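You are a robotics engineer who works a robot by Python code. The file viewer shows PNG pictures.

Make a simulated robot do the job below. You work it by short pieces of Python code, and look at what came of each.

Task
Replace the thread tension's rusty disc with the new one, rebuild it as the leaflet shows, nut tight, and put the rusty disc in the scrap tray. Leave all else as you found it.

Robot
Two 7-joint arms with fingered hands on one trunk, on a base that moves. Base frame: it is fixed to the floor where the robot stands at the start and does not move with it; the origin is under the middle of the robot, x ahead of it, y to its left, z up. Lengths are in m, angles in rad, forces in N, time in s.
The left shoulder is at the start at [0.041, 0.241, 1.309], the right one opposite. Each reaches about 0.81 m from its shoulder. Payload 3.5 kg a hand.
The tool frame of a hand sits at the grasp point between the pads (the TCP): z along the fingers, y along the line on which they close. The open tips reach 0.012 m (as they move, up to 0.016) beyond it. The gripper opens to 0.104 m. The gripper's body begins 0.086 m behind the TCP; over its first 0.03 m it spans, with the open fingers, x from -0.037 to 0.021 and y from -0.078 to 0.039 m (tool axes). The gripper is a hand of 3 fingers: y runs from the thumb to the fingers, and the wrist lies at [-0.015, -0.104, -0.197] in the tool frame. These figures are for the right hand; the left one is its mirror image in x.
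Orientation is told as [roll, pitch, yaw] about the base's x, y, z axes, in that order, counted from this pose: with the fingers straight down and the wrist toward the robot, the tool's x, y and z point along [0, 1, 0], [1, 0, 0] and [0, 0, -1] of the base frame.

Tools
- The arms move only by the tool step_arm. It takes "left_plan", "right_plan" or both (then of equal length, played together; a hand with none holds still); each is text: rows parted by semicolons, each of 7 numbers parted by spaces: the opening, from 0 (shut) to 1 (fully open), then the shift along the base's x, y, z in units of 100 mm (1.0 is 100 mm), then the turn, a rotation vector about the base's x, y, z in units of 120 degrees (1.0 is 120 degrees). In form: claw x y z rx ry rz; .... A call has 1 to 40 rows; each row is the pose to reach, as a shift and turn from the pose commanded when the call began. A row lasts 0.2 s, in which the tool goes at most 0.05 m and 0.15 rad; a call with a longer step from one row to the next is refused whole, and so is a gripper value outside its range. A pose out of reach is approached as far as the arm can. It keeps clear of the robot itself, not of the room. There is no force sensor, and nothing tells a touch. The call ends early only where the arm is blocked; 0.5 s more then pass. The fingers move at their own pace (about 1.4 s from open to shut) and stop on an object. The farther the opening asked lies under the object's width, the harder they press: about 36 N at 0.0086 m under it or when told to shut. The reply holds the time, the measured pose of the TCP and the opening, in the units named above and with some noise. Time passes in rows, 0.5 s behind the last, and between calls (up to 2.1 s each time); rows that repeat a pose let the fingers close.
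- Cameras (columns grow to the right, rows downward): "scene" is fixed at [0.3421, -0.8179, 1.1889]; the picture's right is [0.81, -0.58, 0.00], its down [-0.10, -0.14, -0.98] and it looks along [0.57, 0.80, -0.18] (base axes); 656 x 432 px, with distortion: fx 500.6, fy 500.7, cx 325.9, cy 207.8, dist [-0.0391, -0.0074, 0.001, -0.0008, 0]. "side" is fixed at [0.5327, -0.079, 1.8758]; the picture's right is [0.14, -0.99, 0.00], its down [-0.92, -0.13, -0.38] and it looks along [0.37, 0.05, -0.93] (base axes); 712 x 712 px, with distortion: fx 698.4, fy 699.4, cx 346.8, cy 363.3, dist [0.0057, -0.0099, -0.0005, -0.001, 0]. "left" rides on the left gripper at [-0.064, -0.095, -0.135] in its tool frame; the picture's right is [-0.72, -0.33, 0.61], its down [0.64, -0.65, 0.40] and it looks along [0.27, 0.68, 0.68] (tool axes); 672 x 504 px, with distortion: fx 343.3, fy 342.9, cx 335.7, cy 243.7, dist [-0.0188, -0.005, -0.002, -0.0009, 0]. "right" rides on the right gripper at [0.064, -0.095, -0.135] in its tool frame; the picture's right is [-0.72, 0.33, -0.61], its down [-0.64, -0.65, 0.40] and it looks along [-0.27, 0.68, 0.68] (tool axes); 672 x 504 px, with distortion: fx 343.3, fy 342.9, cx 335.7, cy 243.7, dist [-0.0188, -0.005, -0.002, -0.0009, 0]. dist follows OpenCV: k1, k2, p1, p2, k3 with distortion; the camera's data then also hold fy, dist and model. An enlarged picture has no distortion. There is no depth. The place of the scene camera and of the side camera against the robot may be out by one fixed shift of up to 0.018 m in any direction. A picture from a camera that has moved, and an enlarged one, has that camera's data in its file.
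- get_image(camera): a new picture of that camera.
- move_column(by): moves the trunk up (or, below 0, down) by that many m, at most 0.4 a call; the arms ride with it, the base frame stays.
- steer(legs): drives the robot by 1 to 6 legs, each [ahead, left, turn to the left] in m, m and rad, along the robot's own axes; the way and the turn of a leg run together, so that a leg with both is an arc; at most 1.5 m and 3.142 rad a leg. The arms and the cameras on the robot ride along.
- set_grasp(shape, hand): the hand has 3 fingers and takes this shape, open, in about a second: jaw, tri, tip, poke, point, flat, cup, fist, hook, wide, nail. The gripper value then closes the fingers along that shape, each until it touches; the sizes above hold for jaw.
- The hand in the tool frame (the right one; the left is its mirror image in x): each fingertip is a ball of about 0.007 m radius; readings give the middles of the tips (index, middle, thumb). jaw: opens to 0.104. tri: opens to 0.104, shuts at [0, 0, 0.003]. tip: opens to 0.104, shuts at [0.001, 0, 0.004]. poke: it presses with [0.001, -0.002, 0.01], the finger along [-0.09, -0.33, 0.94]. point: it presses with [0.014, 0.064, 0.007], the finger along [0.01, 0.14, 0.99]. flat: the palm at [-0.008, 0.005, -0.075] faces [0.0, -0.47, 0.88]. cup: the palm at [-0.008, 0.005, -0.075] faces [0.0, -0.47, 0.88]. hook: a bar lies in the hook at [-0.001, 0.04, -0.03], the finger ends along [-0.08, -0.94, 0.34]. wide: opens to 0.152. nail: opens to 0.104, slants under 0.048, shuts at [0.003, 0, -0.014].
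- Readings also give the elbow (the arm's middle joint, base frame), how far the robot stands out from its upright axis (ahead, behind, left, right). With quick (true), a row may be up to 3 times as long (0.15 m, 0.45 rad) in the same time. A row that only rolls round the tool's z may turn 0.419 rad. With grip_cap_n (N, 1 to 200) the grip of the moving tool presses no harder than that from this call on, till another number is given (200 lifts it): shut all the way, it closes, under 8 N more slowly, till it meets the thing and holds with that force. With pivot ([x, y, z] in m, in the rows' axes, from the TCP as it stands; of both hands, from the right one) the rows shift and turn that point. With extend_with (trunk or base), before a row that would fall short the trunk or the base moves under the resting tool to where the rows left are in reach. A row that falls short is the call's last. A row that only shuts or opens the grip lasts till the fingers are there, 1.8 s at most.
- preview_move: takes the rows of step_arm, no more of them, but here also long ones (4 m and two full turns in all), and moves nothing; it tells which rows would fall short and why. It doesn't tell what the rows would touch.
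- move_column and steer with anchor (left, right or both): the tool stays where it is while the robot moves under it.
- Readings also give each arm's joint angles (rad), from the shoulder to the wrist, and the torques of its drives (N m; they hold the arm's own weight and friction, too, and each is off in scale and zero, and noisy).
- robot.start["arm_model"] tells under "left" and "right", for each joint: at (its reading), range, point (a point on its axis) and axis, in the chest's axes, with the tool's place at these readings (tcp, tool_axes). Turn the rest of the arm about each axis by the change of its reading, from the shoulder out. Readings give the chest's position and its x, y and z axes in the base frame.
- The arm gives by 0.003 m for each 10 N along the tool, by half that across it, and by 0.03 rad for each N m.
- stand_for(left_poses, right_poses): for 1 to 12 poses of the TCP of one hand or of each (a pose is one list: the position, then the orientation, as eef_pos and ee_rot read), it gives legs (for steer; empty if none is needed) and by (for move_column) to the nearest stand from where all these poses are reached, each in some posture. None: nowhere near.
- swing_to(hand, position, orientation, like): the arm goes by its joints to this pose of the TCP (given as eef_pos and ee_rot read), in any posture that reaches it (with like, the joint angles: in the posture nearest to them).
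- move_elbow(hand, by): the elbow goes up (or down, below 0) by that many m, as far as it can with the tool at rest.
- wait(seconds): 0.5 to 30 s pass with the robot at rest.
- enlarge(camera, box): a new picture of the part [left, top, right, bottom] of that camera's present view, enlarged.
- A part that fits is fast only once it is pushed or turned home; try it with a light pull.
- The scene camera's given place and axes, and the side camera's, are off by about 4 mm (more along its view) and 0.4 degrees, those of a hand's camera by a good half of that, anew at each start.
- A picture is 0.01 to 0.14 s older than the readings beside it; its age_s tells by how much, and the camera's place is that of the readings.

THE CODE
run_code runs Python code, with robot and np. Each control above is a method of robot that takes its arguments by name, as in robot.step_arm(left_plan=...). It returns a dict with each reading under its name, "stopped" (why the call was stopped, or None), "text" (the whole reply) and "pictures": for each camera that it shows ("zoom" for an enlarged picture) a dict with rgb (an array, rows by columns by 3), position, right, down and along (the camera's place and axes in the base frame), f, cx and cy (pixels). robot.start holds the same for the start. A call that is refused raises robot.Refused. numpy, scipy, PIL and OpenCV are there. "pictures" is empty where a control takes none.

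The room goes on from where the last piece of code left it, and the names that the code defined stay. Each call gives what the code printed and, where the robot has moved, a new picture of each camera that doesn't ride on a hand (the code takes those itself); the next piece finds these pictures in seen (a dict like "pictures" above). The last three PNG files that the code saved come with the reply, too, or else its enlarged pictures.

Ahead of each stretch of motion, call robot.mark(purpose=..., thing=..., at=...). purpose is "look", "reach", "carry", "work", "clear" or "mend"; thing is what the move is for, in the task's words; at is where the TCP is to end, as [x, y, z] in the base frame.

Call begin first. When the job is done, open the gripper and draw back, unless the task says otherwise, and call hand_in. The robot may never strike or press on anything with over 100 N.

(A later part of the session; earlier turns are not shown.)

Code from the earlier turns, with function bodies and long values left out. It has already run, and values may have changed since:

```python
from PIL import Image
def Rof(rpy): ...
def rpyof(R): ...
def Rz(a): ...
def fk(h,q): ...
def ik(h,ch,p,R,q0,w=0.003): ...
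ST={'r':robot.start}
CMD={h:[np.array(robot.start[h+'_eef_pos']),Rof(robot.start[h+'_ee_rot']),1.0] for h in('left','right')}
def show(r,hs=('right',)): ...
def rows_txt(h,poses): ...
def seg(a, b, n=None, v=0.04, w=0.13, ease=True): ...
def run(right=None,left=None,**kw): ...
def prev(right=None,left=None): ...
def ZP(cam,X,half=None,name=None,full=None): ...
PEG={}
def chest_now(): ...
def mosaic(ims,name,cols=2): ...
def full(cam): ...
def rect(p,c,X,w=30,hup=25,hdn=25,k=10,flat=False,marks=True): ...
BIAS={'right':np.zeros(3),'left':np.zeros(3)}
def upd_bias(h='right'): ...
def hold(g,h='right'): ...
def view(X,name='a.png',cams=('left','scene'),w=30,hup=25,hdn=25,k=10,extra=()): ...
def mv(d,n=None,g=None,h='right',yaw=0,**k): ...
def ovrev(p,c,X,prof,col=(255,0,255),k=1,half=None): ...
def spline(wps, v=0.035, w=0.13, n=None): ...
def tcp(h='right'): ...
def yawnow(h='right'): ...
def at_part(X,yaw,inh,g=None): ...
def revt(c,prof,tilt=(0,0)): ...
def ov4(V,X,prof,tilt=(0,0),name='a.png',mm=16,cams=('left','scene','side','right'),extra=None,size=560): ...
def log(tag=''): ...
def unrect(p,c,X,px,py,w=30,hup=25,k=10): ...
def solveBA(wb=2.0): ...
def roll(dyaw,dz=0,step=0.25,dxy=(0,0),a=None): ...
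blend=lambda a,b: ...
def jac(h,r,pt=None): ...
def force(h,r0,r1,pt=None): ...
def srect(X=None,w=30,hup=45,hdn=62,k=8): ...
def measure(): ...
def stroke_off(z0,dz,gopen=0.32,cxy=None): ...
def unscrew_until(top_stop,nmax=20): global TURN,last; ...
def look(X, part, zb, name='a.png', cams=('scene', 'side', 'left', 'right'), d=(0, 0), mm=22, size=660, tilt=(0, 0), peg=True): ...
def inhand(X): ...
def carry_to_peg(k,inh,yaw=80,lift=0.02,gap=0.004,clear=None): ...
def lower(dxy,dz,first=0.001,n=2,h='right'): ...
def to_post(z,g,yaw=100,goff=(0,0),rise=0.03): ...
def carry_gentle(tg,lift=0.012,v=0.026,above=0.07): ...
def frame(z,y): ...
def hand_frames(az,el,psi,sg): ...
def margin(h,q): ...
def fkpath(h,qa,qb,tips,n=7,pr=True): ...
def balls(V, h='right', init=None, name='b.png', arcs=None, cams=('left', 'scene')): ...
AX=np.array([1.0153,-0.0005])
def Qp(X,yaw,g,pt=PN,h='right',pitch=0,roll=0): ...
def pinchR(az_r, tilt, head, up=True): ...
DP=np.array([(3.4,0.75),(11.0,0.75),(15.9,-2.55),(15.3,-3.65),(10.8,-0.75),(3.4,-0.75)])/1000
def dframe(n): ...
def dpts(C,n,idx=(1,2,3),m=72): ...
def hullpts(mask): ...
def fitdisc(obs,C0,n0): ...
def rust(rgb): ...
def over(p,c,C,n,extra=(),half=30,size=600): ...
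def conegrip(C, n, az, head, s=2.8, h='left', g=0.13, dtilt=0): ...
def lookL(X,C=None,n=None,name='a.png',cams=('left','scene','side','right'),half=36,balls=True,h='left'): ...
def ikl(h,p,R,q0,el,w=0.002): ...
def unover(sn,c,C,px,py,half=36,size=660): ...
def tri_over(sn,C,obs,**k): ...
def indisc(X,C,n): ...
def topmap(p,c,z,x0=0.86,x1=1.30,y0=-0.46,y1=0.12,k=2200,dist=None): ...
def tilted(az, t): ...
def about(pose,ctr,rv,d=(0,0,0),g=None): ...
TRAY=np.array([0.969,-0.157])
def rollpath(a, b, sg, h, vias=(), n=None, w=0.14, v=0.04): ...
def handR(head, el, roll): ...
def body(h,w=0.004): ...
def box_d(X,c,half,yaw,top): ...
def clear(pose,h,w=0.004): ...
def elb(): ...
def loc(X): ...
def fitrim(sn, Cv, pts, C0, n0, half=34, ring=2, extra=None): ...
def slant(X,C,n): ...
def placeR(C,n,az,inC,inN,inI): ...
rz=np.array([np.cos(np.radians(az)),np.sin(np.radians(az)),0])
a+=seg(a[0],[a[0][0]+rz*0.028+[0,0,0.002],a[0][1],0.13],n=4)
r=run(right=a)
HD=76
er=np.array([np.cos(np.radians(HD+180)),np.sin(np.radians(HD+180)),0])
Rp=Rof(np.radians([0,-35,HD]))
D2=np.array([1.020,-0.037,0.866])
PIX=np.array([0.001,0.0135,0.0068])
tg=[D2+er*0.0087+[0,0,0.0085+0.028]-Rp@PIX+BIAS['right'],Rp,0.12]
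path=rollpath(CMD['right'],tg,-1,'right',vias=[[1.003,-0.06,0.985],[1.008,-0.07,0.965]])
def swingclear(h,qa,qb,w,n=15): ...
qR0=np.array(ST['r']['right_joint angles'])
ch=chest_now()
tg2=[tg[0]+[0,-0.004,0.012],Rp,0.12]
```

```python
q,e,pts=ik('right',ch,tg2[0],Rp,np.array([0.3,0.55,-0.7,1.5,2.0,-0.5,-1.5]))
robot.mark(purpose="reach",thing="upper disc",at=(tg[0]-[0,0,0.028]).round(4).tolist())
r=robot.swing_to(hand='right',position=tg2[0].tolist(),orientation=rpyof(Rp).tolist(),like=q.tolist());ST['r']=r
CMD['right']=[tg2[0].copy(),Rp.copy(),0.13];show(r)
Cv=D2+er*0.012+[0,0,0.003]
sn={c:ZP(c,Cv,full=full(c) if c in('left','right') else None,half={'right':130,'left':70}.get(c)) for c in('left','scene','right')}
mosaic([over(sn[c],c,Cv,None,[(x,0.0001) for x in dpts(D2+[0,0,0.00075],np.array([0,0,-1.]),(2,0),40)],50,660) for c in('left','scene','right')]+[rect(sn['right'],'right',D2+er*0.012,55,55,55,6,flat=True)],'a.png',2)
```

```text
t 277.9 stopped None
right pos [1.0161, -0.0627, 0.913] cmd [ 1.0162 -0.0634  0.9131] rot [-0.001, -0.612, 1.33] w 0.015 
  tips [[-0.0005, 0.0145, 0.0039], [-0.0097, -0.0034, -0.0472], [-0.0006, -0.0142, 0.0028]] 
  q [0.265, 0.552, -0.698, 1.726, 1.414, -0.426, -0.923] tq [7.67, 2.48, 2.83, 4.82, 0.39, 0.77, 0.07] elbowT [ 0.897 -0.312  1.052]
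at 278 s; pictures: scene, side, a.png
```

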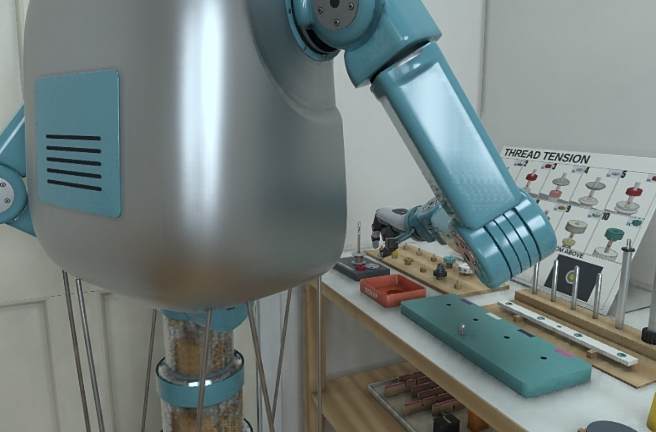

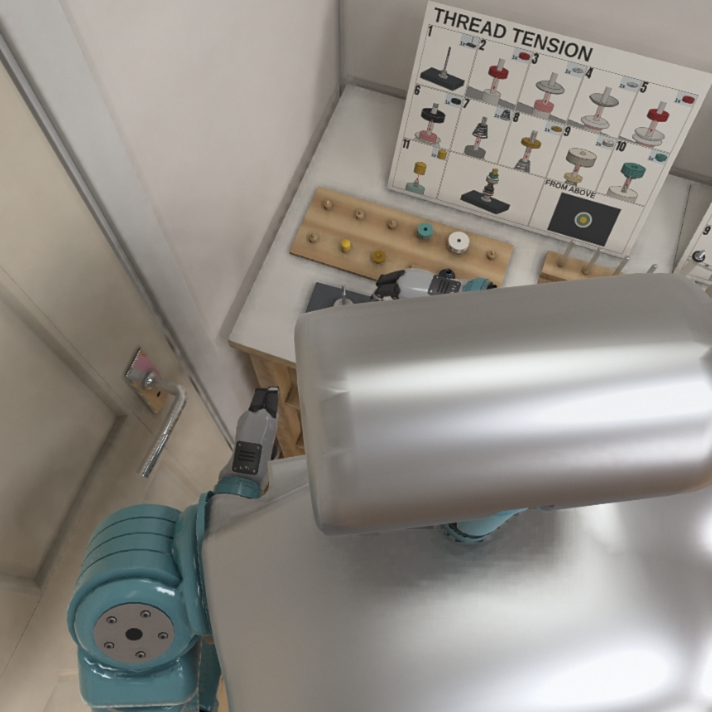

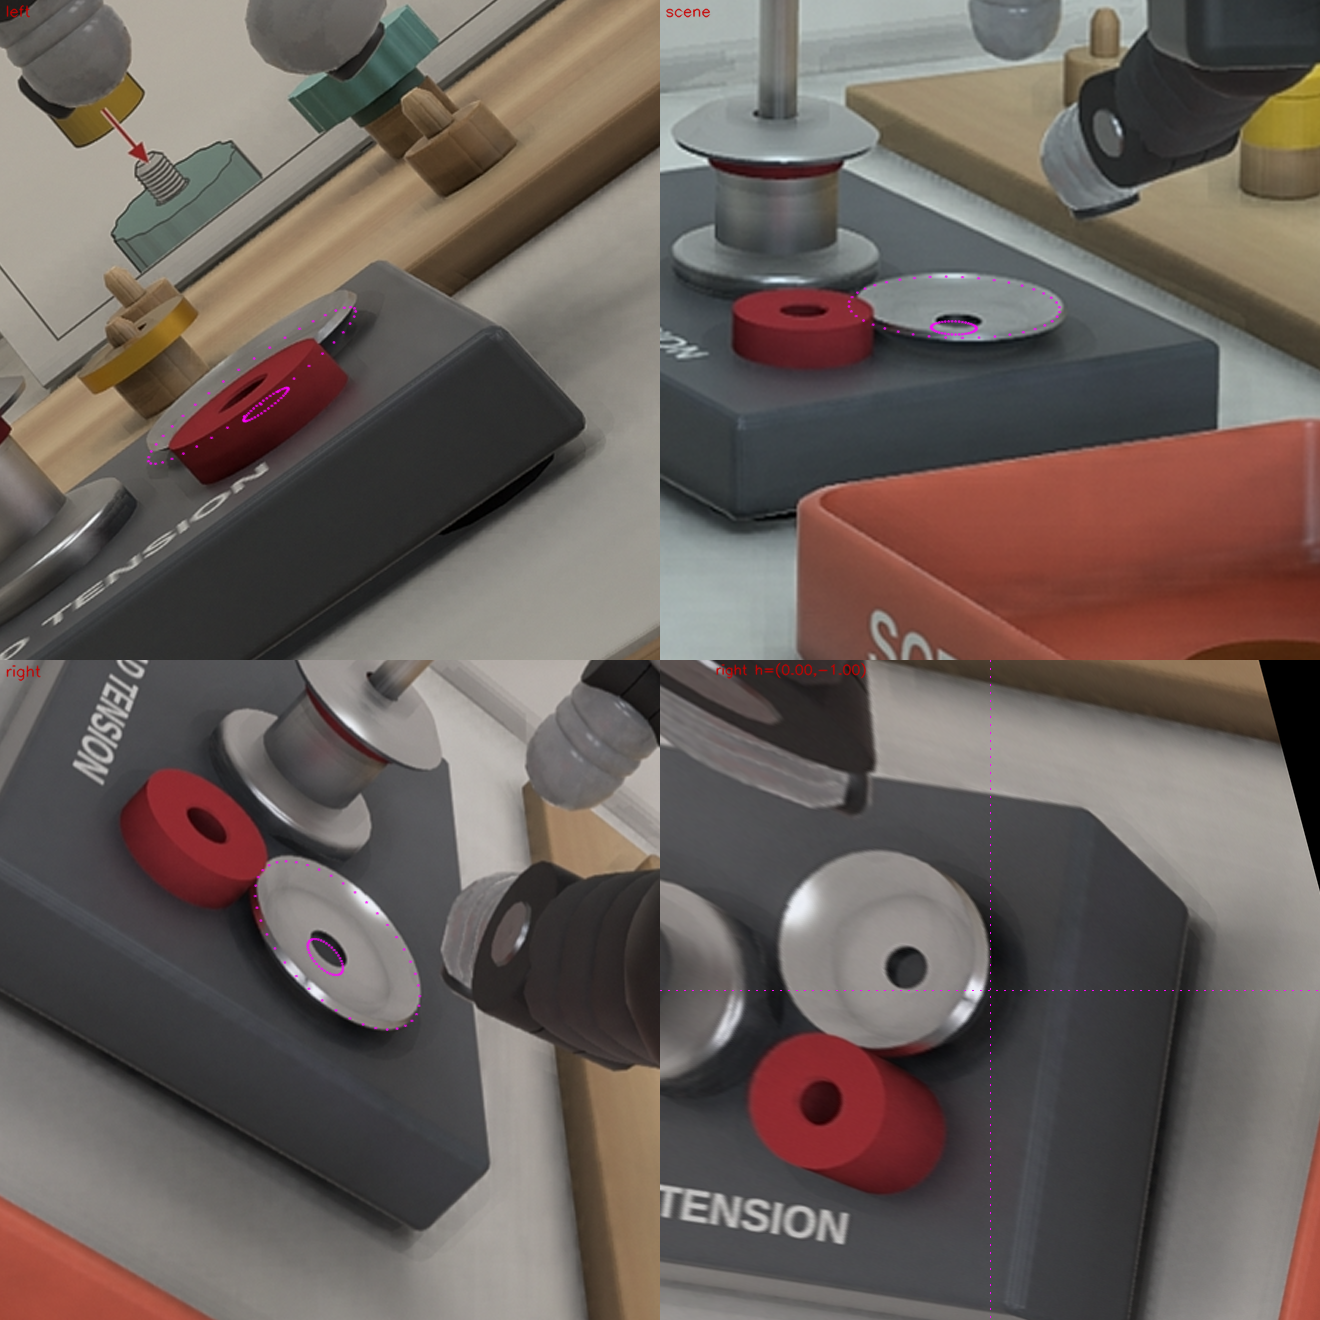

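```python
print('corner back',tri_over(sn,Cv,{'scene':(1217,345),'left':(384,262),'right':(489,1163)},half=50))
print('corner front',tri_over(sn,Cv,{'scene':(737,420),'left':(503,333)},half=50))
pts={'scene':[(1066,307),(1040,285),(990,274),(940,273),(890,282),(900,333),(960,342),(1020,336),(1052,322)],
     'left':[(147,440),(165,405),(215,362),(280,315),(335,292),(356,297)],
     'right':[(290,855),(340,875),(395,935),(421,1000),(400,1029),(350,1022),(290,975),(253,905)]}
CG,nG,e=fitrim(sn,Cv,pts,D2+[0,0,0.00075],np.array([0,0,-1.]),half=50);print(CG,nG,e)
Cw=np.array([1.016,-0.06,0.905])
s3=lookL(Cw,Cw,None,half=34,h='right',balls=True,cams=('left','scene','right','side'))
```

```text
corner back (array([ 1.0471, -0.0652,  0.8662]), array([0.9, 0.4, 0.7]))
corner front (array([ 0.9652, -0.0525,  0.8659]), array([0.2, 0.2]))
[ 1.0193 -0.0382  0.8675] [-0.0151  0.0041 -0.9999] 0.6080046079599153
at 278 s; pictures: a.png
```

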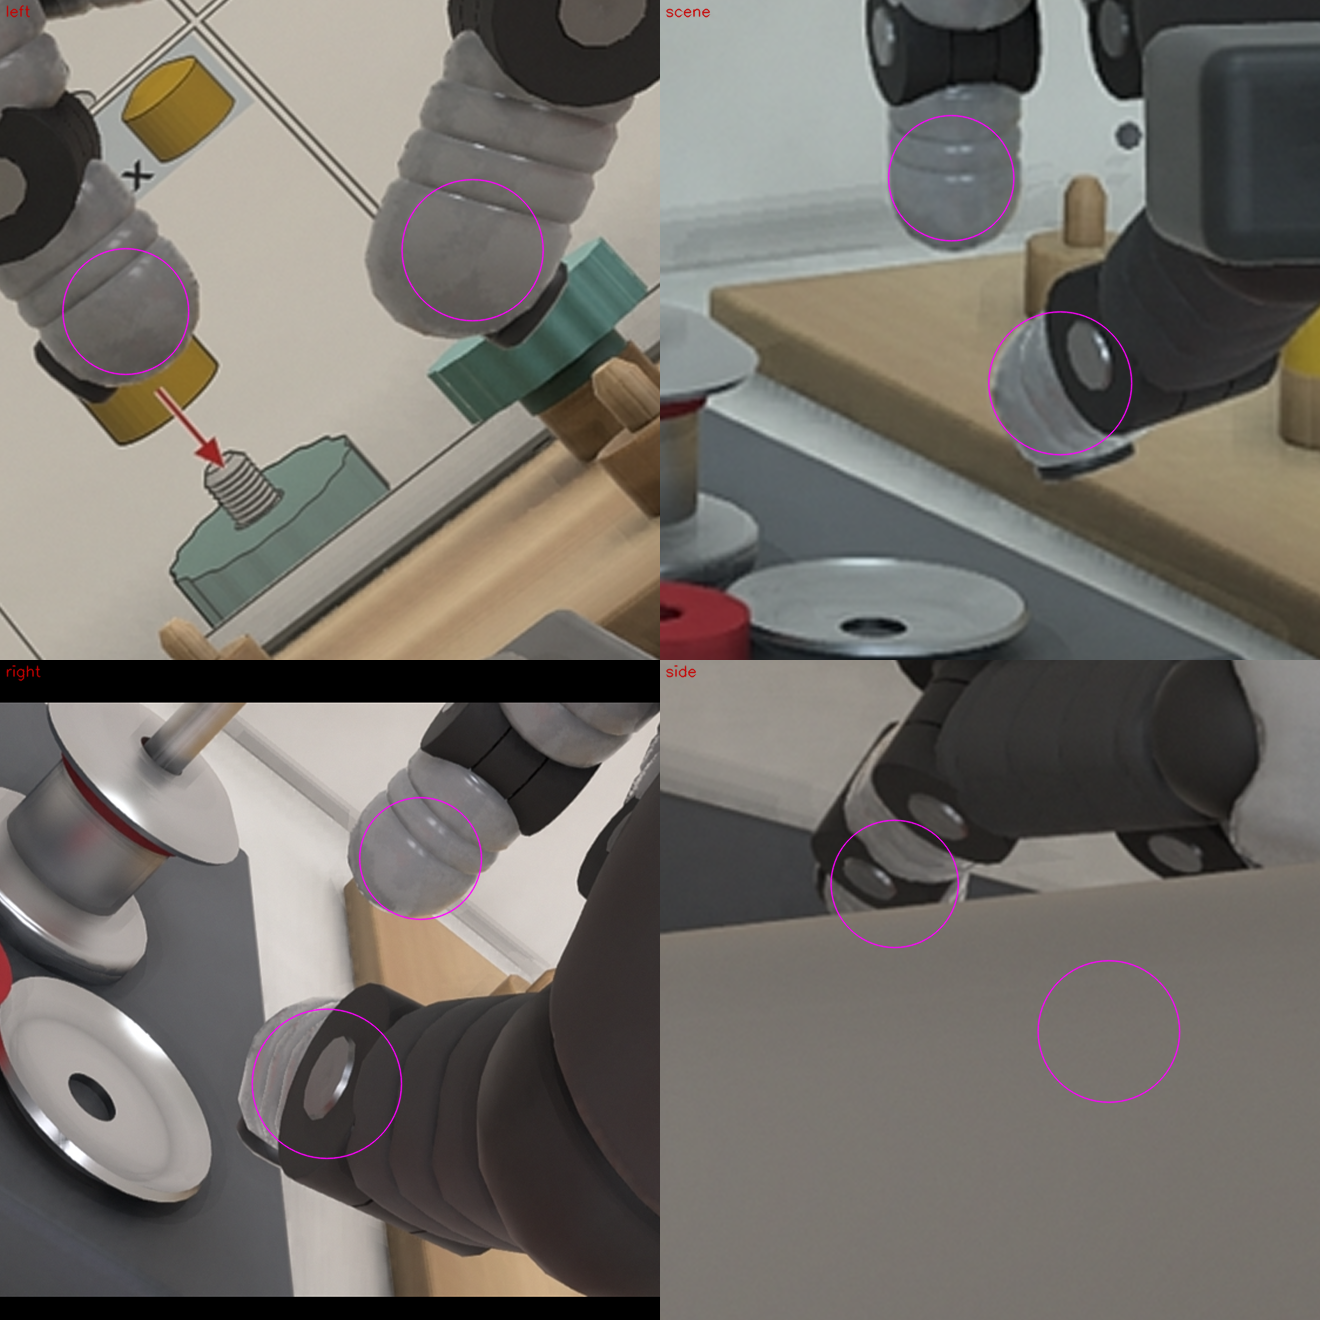

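```python
def body(h,w=0.004):
    s=1 if h=='right' else -1;o=w/2*1e3
    B=[([0,7+o,4],7.3),([0,17+o,-10],7.5),([0,25+o*.8,-33],8),([0,26,-58],9),([-9*s,27,-33],8),([-9*s,6,-33],8),([0,-8-o,3],9.5),([0,-15-o,-7],9),([0,-21.5-o,-16.5],9),([2*s,-25-o*.85,-32],9),([4*s,-28.5-o*.7,-48],11),([8*s,-30-o*.4,-72],15),
       ([-25*s,25,-85],12),([10*s,25,-85],12),([-25*s,-20,-105],13),([10*s,-20,-105],13),([-25*s,-60,-130],14),([10*s,-60,-130],14),([64*s,-95,-135],24),([-15*s,-104,-197],45)]
    return np.array([b[0] for b in B])/1000,np.array([b[1] for b in B])/1000
def traygap(pose,h='right',w=0.014):
    B,rad=body(h,w);out=[]
    for b,rr in zip(B,rad):
        X=pose[0]+pose[1]@b;v=Rz(np.radians(11.5))[:2,:2]@(X[:2]-TRAY);d=np.maximum(abs(v)-[0.046,0.051],0)
        out.append(np.hypot(np.linalg.norm(d),max(X[2]-0.876,0))-rr)
    return round(min(out),4),int(np.argmin(out))
Image.fromarray(topmap(ZP('right',np.array([1.02,-0.11,0.87]),full=full('right'),half=200),'right',0.874,0.96,1.08,-0.17,-0.02,5000)).save('b.png')
D2=np.array([1.0198,-0.0378,0.866]);EN=np.array([-0.153,-0.988,0]);E0=0.0231
IX=np.array([-0.0003,0.0145,0.0039]);TH=np.array([-0.0003,-0.0142,0.0028])
for HD in(100,106,112):
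    er=np.array([np.cos(np.radians(HD+180)),np.sin(np.radians(HD+180)),0]);Rp=Rof(np.radians([0,-32,HD]))
    dr=(E0-0.0093)/(er@EN)
    p0=[D2+er*0.0085+[0,0,0.0097]-Rp@IX,Rp,0.13];p1=[p0[0]+er*(dr+0.0013),Rp,0.13]
    th0=p0[0]+Rp@TH
    print(HD,'drag %.1f'%(dr*1e3),'thumb to wall at start %.1f'%(((th0-D2)@EN-E0)*1e3),'z',th0[2].round(4),'tray',traygap(p1),prev(right=seg(CMD['right'],p0)+seg(p0,p1))[:60])
```

```text
100 drag 14.6 thumb to wall at start 8.5 z 0.8614 tray (np.float64(0.001), 9) every row is in reach
right fingertips at the last pose, as 
106 drag 15.2 thumb to wall at start 7.2 z 0.8614 tray (np.float64(0.0083), 9) every row is in reach
right fingertips at the last pose, as 
112 drag 16.1 thumb to wall at start 5.6 z 0.8614 tray (np.float64(0.016), 8) every row is in reach
right fingertips at the last pose, as
at 278 s; pictures: scene, side, b.png
```

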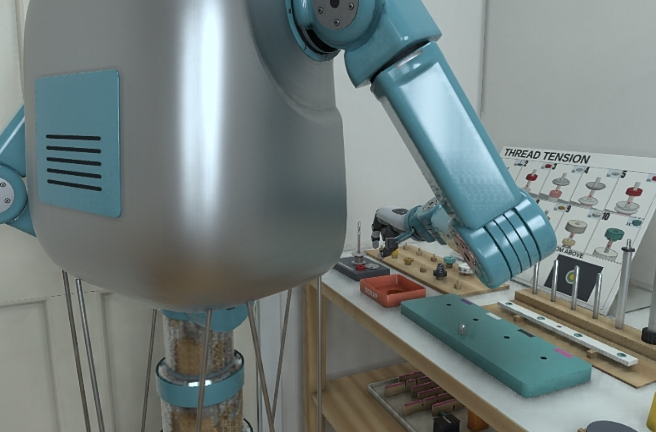

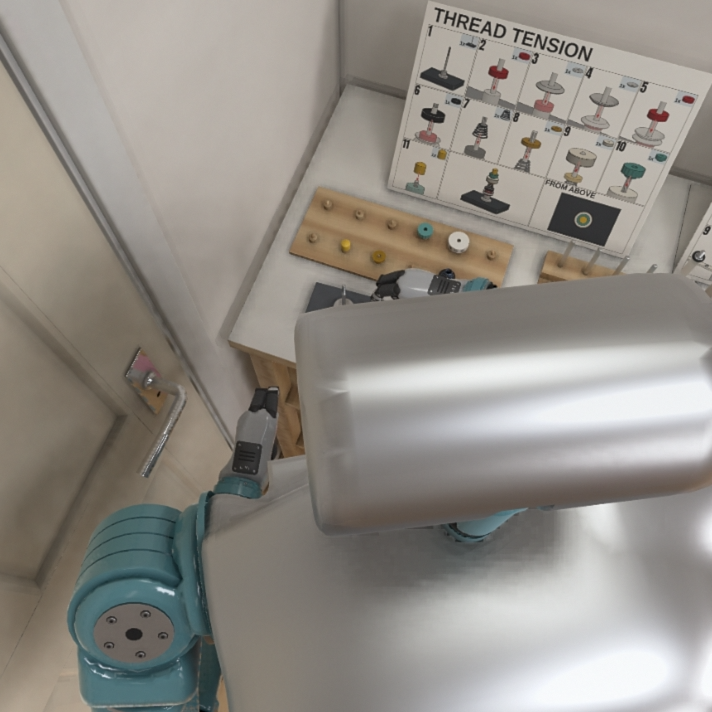

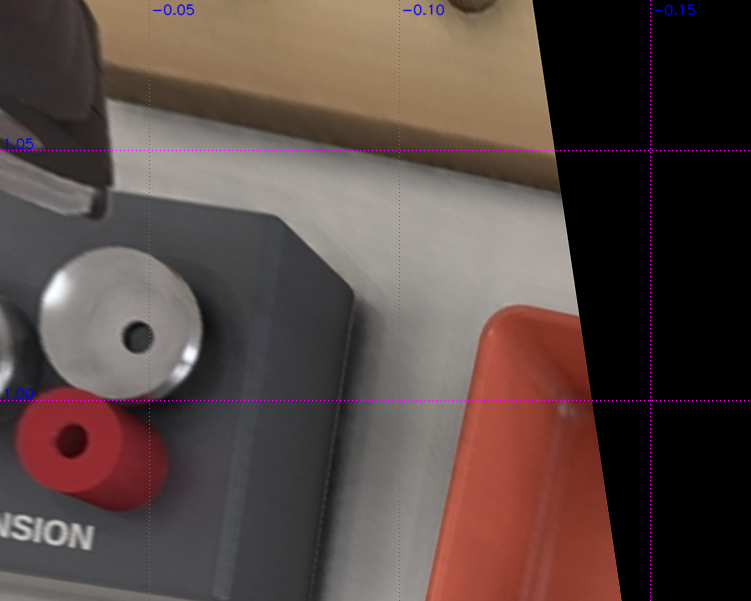

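```python
import inspect
print(D2,EN,E0,IX,TH)
sn=lookL(D2+[0,0,0.005],C=D2,n=np.array([0,0,1.]),h='right',half=60)
```

```text
[ 1.0198 -0.0378  0.866 ] [-0.153 -0.988  0.   ] 0.0231 [-0.0003  0.0145  0.0039] [-0.0003 -0.0142  0.0028]
at 278 s; pictures: a.png
```

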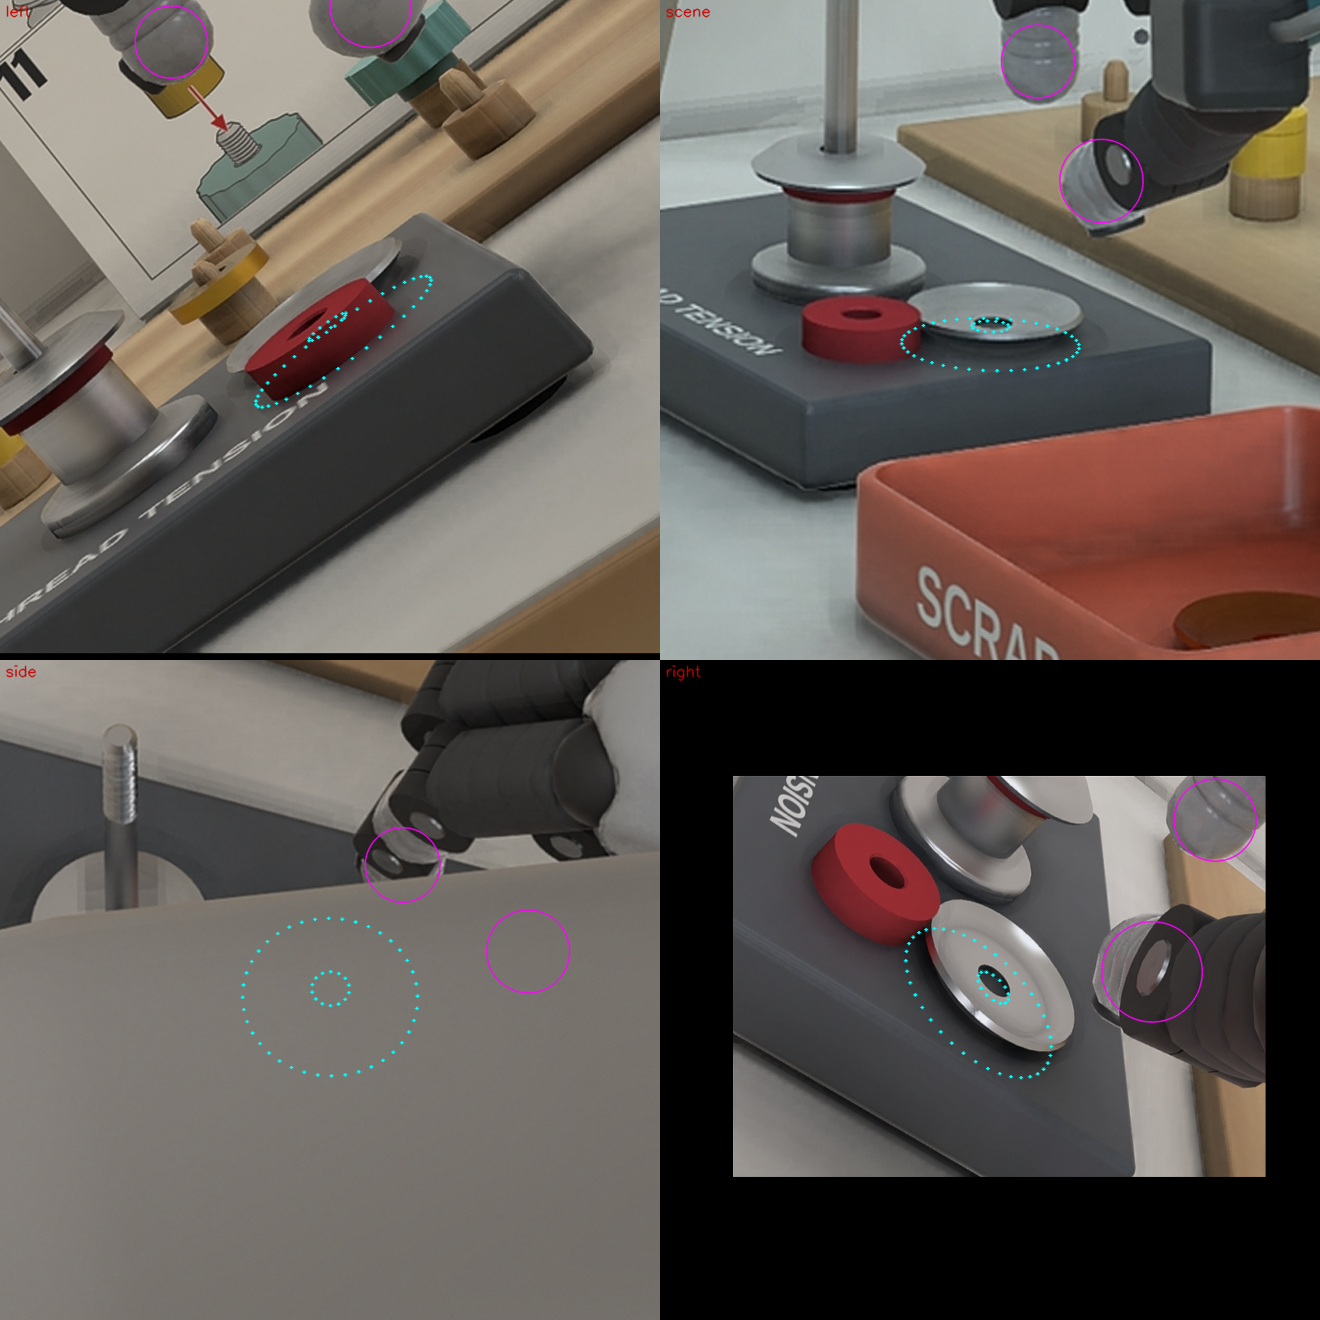

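```python
print(DP*1000); print({k:np.round(v,4) for k,v in PEG.items()})
print(ST['r']['right_fingertips'],ST['r']['left_fingertips'],ST['r']['right_width'])
UP=np.array([0,0,1.])
def ixpose(Xi,pitch,HD,g=0.13):
    R=Rof(np.radians([0,pitch,HD]));return [np.array(Xi)-R@IX,R,g]
def thpose(Xt,pitch,HD,g=0.13):
    R=Rof(np.radians([0,pitch,HD]));return [np.array(Xt)-R@TH,R,g]
def wall(X):
    d=(X-D2)@EN-E0;z=X[2]-D2[2]
    a=np.hypot(max(d,0),max(z+0.0015,0));b=np.hypot(max(d+0.0015,0),max(z,0))
    return round(min(a,b)*1000,1),round(z*1000,1)
def dirv(a): return np.array([np.cos(np.radians(a)),np.sin(np.radians(a)),0])
for daz in(-75,-65,-60):
  dv=dirv(daz);L=(E0-0.0097)/(dv@EN);C1=D2+dv*L
  for HD in(90,95,100):
    er=-dirv(HD)
    for pt in(-18,-24):
        A=ixpose(D2+dv*0.0075+UP*0.0093,pt,HD);B=ixpose(C1+dv*0.009+UP*0.0093,pt,HD)
        Cc=thpose(C1+er*0.021-UP*0.004,-32,HD)
        print(daz,HD,pt,'L',round(L*1000,1),'A',wall(A[0]+A[1]@TH),traygap(A),'B',traygap(B),'C',wall(Cc[0]+Cc[1]@TH),traygap(Cc),np.round(B[0]+B[1]@TH,4))
```

```text
[[ 3.4   0.75]
 [11.    0.75]
 [15.9  -2.55]
 [15.3  -3.65]
 [10.8  -0.75]
 [ 3.4  -0.75]]
{'n1': array([1.1489, 0.0719, 0.8732]), 'f1': array([1.2175, 0.0579, 0.8732]), 'n2': array([1.1373, 0.0148, 0.8732]), 'f2': array([1.2059, 0.0008, 0.8732]), 'n3': array([ 1.1257, -0.0422,  0.8732]), 'f3': array([ 1.1943, -0.0562,  0.8732]), 'n4': array([ 1.1141, -0.0992,  0.8732]), 'f4': array([ 1.1827, -0.1132,  0.8732]), 'n5': array([ 1.1024, -0.1562,  0.8732]), 'f5': array([ 1.1711, -0.1702,  0.8732]), 'n6': array([ 1.0908, -0.2132,  0.8732]), 'f6': array([ 1.1594, -0.2272,  0.8732])}
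[[-0.0005, 0.0145, 0.0039], [-0.0097, -0.0034, -0.0472], [-0.0006, -0.0142, 0.0028]] [[0.0001, 0.0184, 0.0047], [0.0091, -0.0038, -0.046], [-0.0006, -0.0202, 0.0024]] 0.015
-75 90 -18 L 14.6 A (np.float64(11.5), np.float64(1.5)) (np.float64(0.0145), 8) B (np.float64(0.001), 8) C (np.float64(11.0), np.float64(-4.0)) (np.float64(0.0028), 9) [ 1.0259 -0.0883  0.8675]
-75 90 -24 L 14.6 A (np.float64(10.1), np.float64(-1.4)) (np.float64(0.0104), 9) B (np.float64(-0.0009), 8) C (np.float64(11.0), np.float64(-4.0)) (np.float64(0.0028), 9) [ 1.0259 -0.0873  0.8646]
-75 95 -18 L 14.6 A (np.float64(11.0), np.float64(1.5)) (np.float64(0.0155), 8) B (np.float64(0.0025), 8) C (np.float64(10.7), np.float64(-4.0)) (np.float64(0.0036), 9) [ 1.0283 -0.0882  0.8675]
-75 95 -24 L 14.6 A (np.float64(9.7), np.float64(-1.4)) (np.float64(0.0111), 9) B (np.float64(0.0008), 8) C (np.float64(10.7), np.float64(-4.0)) (np.float64(0.0036), 9) [ 1.0282 -0.0872  0.8646]
-75 100 -18 L 14.6 A (np.float64(10.4), np.float64(1.5)) (np.float64(0.0168), 8) B (np.float64(0.0052), 8) C (np.float64(10.2), np.float64(-4.0)) (np.float64(0.0054), 9) [ 1.0307 -0.0879  0.8675]
-75 100 -24 L 14.6 A (np.float64(9.0), np.float64(-1.4)) (np.float64(0.0122), 9) B (np.float64(0.004), 8) C (np.float64(10.2), np.float64(-4.0)) (np.float64(0.0054), 9) [ 1.0306 -0.0869  0.8646]
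-65 90 -18 L 16.1 A (np.float64(10.9), np.float64(1.5)) (np.float64(0.0152), 8) B (np.float64(0.0026), 8) C (np.float64(11.0), np.float64(-4.0)) (np.float64(0.003), 9) [ 1.0304 -0.0882  0.8675]
-65 90 -24 L 16.1 A (np.float64(9.5), np.float64(-1.4)) (np.float64(0.0109), 9) B (np.float64(0.001), 8) C (np.float64(11.0), np.float64(-4.0)) (np.float64(0.003), 9) [ 1.0304 -0.0872  0.8646]
-65 95 -18 L 16.1 A (np.float64(10.4), np.float64(1.5)) (np.float64(0.0162), 8) B (np.float64(0.0052), 8) C (np.float64(10.7), np.float64(-4.0)) (np.float64(0.004), 9) [ 1.0328 -0.0881  0.8675]
-65 95 -24 L 16.1 A (np.float64(9.0), np.float64(-1.4)) (np.float64(0.0116), 9) B (np.float64(0.004), 8) C (np.float64(10.7), np.float64(-4.0)) (np.float64(0.004), 9) [ 1.0327 -0.0871  0.8646]
-65 100 -18 L 16.1 A (np.float64(9.8), np.float64(1.5)) (np.float64(0.0175), 8) B (np.float64(0.0086), 8) C (np.float64(10.2), np.float64(-4.0)) (np.float64(0.0066), 9) [ 1.0352 -0.0878  0.8675]
-65 100 -24 L 16.1 A (np.float64(8.4), np.float64(-1.4)) (np.float64(0.0129), 9) B (np.float64(0.0076), 8) C (np.float64(10.2), np.float64(-4.0)) (np.float64(0.0066), 9) [ 1.0351 -0.0868  0.8646]
-60 90 -18 L 17.2 A (np.float64(10.5), np.float64(1.5)) (np.float64(0.0156), 8) B (np.float64(0.0041), 8) C (np.float64(11.0), np.float64(-4.0)) (np.float64(0.003), 9) [ 1.0329 -0.0881  0.8675]
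-60 90 -24 L 17.2 A (np.float64(9.1), np.float64(-1.4)) (np.float64(0.0112), 9) B (np.float64(0.0027), 8) C (np.float64(11.0), np.float64(-4.0)) (np.float64(0.003), 9) [ 1.0329 -0.0872  0.8646]
-60 95 -18 L 17.2 A (np.float64(10.0), np.float64(1.5)) (np.float64(0.0166), 8) B (np.float64(0.0071), 8) C (np.float64(10.7), np.float64(-4.0)) (np.float64(0.0046), 9) [ 1.0353 -0.088   0.8675]
-60 95 -24 L 17.2 A (np.float64(8.6), np.float64(-1.4)) (np.float64(0.0119), 9) B (np.float64(0.006), 8) C (np.float64(10.7), np.float64(-4.0)) (np.float64(0.0046), 9) [ 1.0352 -0.0871  0.8646]
-60 100 -18 L 17.2 A (np.float64(9.4), np.float64(1.5)) (np.float64(0.0179), 8) B (np.float64(0.0107), 8) C (np.float64(10.2), np.float64(-4.0)) (np.float64(0.0076), 9) [ 1.0377 -0.0877  0.8675]
-60 100 -24 L 17.2 A (np.float64(8.0), np.float64(-1.4)) (np.float64(0.0132), 9) B (np.float64(0.0098), 8) C (np.float64(10.2), np.float64(-4.0)) (np.float64(0.0076), 9) [ 1.0375 -0.0867  0.8646]
at 278 s; pictures: none, as the robot has not moved
```

```python
dv=dirv(-70);HD=97;er=-dirv(HD);L=(E0-0.0097)/(dv@EN);C1=D2+dv*L
A=ixpose(D2+dv*0.008+UP*0.0093,-16,HD);B=ixpose(C1+dv*0.009+UP*0.0093,-20,HD);Cc=thpose(C1+er*0.021-UP*0.004,-32,HD)
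print(L,wall(A[0]+A[1]@TH),traygap(A),traygap(B),traygap(Cc))
H=[A[0]+UP*0.005+BIAS['right'],A[1],0.13]
c0=CMD['right']
path=spline([c0,[H[0]+UP*0.014+er*0.002,H[1],0.13],H],v=0.02,w=0.11)
print(len(path),[ (wall(p[0]+p[1]@TH),traygap(p)[0]) for p in path])
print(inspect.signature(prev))
pv=robot.preview_move(right_plan=rows_txt('right',path+[A,B,Cc]));print(pv['text'][:800])
```

```text
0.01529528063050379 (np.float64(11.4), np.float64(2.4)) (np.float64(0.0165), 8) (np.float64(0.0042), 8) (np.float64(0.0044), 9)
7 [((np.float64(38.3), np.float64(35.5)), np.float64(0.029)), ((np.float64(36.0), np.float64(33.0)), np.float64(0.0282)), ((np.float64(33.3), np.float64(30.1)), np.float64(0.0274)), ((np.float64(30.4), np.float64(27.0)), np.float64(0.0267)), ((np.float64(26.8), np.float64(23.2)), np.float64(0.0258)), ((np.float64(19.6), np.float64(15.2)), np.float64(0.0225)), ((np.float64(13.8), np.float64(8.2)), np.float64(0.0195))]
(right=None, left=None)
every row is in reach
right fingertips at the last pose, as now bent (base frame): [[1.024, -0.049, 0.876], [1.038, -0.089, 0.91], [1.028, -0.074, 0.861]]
at 278 s; pictures: scene, side
```

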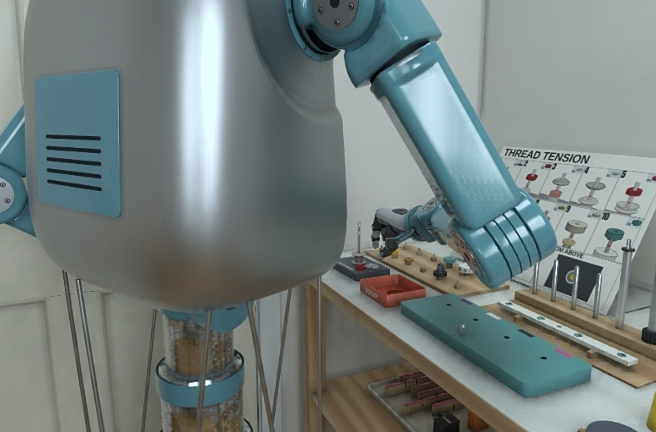

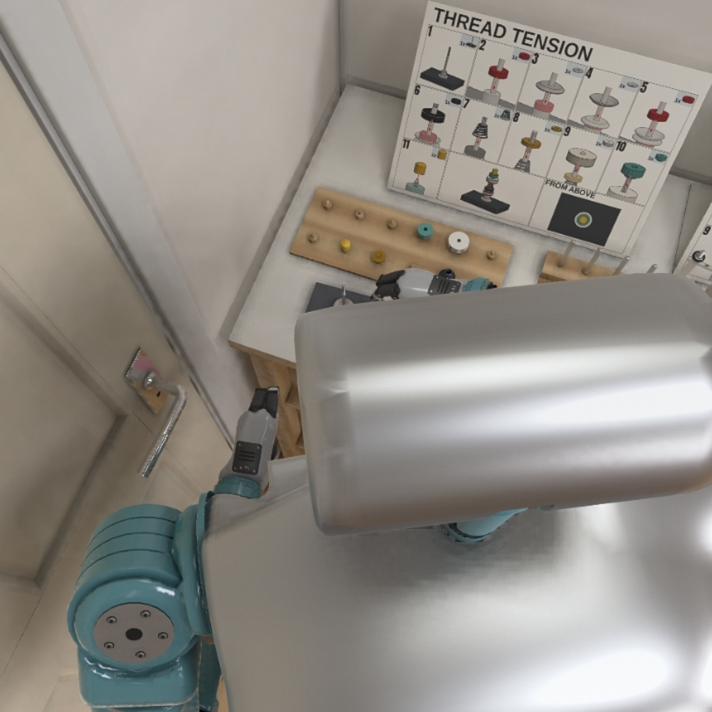

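```python
robot.mark(purpose='reach',thing='upper disc',at=[float(x) for x in A[0]])
r=run(right=path);show(r)
DN=np.array([0,0,-1.])
sn=lookL(D2+[0,0,0.008],C=D2+[0,0,0.00075],n=DN,h='right',half=36,cams=('left','scene','right'))
print(np.round(sn['t'],4),'want',np.round(A[0]+A[1]@IX+UP*0.005,4))
```

```text
t 279.7 stopped None
right pos [1.0249, -0.0592, 0.8812] cmd [ 1.0251 -0.0595  0.8809] rot [-0.001, -0.282, 1.696] w 0.015 
  tips [[-0.0005, 0.0145, 0.0039], [-0.0097, -0.0034, -0.0472], [-0.0006, -0.0142, 0.0028]] 
  q [0.606, 0.466, -0.866, 1.443, 1.442, -0.878, -1.005] tq [10.26, 1.1, 3.42, 4.38, 0.55, 0.6, 0.06] elbowT [ 0.961 -0.247  1.076]
[[ 1.0235 -0.0442  0.8815]
 [ 1.0365 -0.0743  0.9256]
 [ 1.0271 -0.0719  0.8746]] want [ 1.0225 -0.0453  0.8803]
at 280 s; pictures: scene, side, a.png
```

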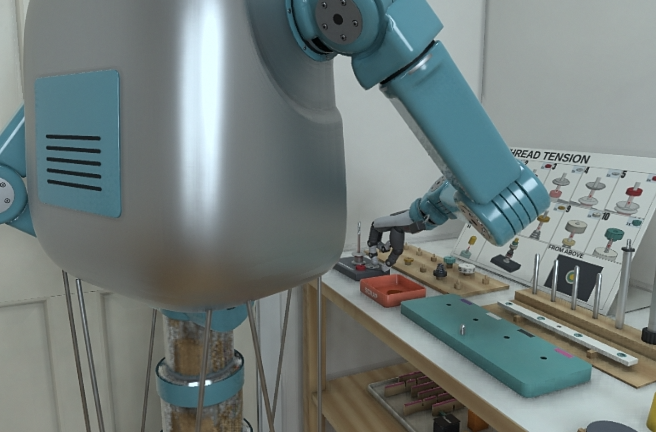

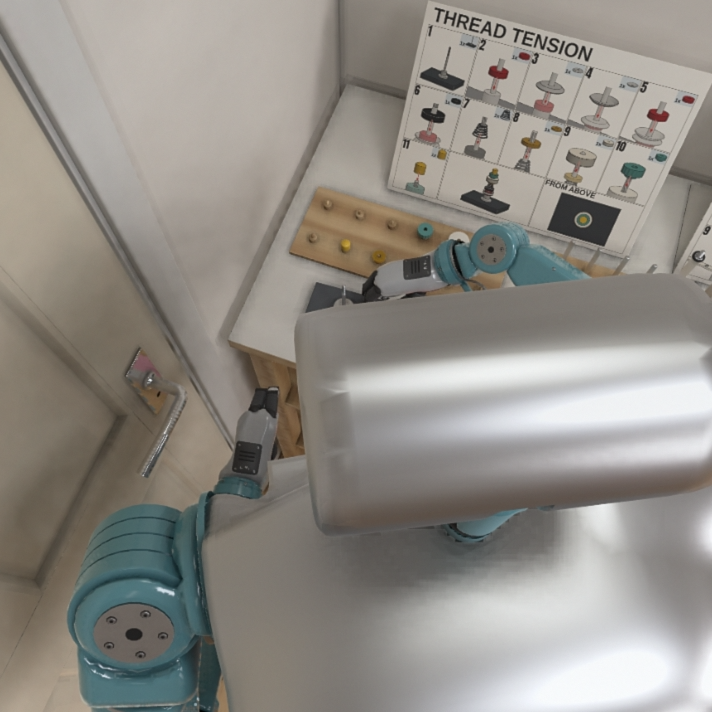

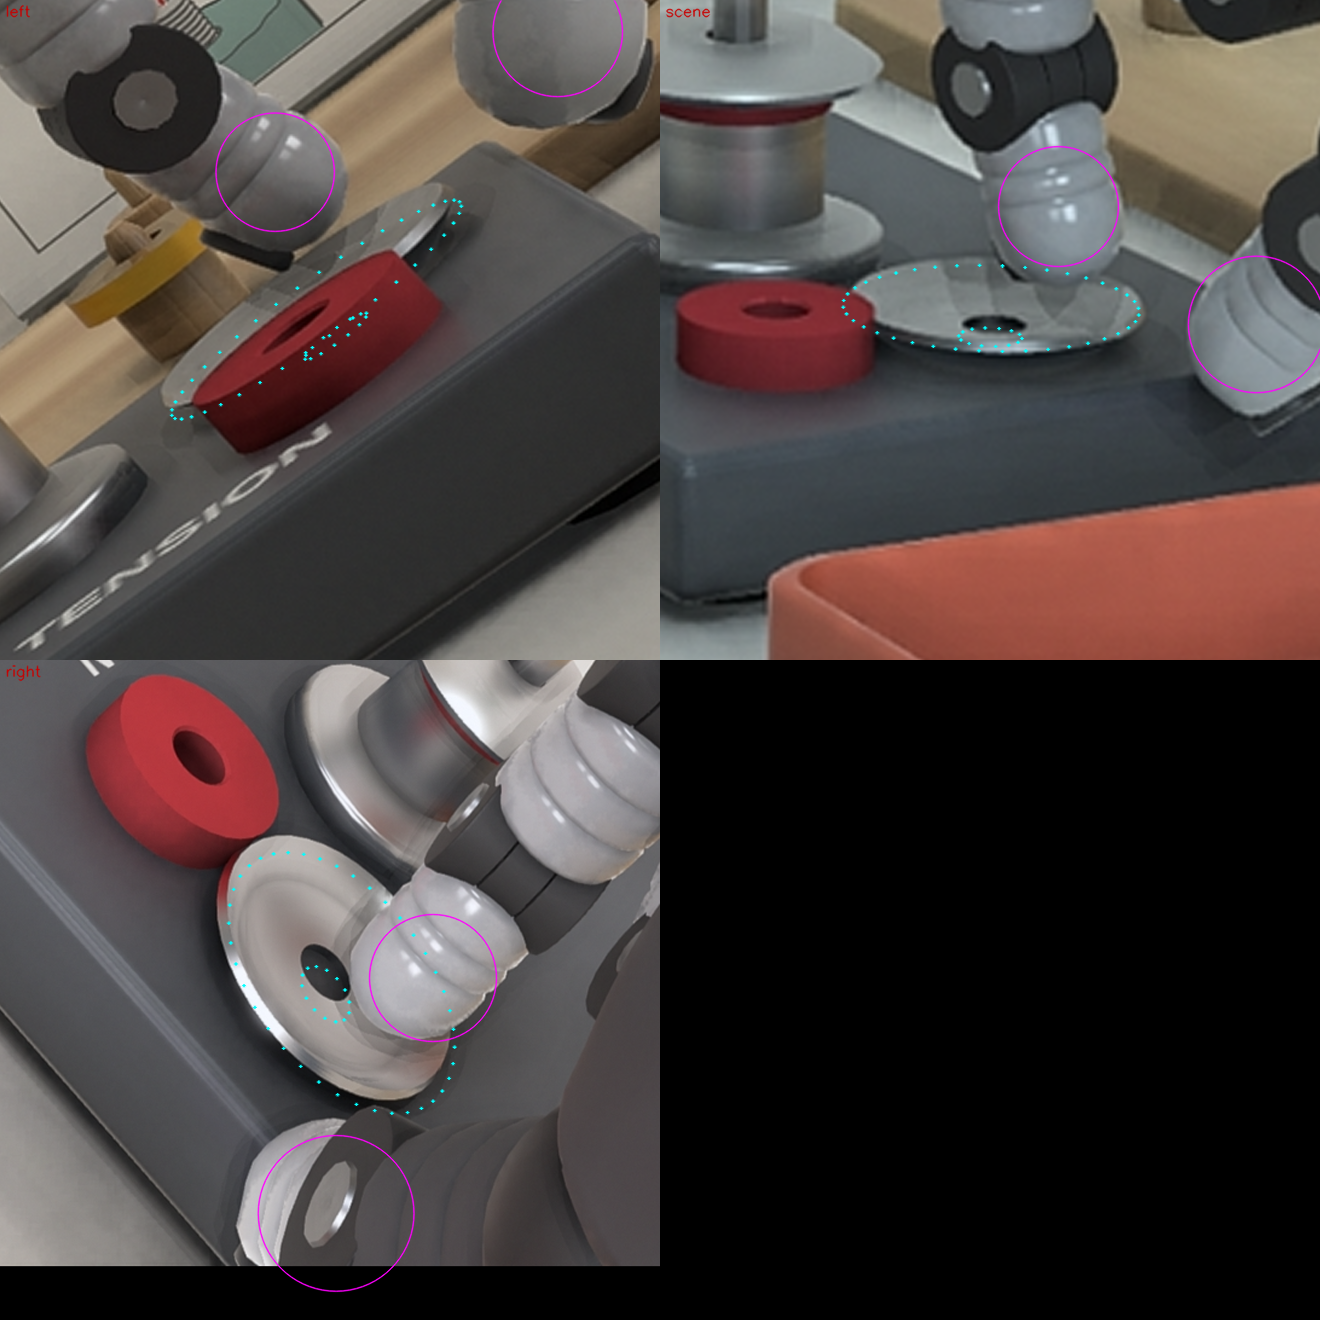

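```python
robot.mark(purpose='work',thing='upper disc (slide to the edge of the base)',at=[float(x) for x in B[0]])
off=BIAS['right']+UP*0.0003
A_=[A[0]+off,A[1],0.13];B_=[B[0]+off,B[1],0.13]
path=seg(CMD['right'],A_,n=2)+seg(A_,B_,n=5)
r=run(right=path);show(r)
sn=lookL(C1+[0,0,0.008],C=C1+[0,0,0.00125],n=DN,h='right',half=36,cams=('left','scene','right'))
print(np.round(sn['t'],4),'want',np.round(B[0]+B[1]@IX,4))
```

```text
t 281.4 stopped None
right pos [1.0306, -0.0743, 0.8757] cmd [ 1.0306 -0.0747  0.8751] rot [0.001, -0.349, 1.693] w 0.0144 
  tips [[-0.0005, 0.0145, 0.0039], [-0.0097, -0.0034, -0.0472], [-0.0006, -0.0142, 0.0028]] 
  q [0.555, 0.485, -0.803, 1.408, 1.566, -0.876, -1.161] tq [10.13, 2.54, 3.73, 4.47, 0.71, 0.39, -0.02] elbowT [ 0.951 -0.261  1.072]
[[ 1.0293 -0.0594  0.877 ]
 [ 1.0426 -0.0923  0.9189]
 [ 1.0327 -0.0865  0.8682]] want [ 1.0281 -0.0606  0.8753]
at 281 s; pictures: scene, side, a.png
```

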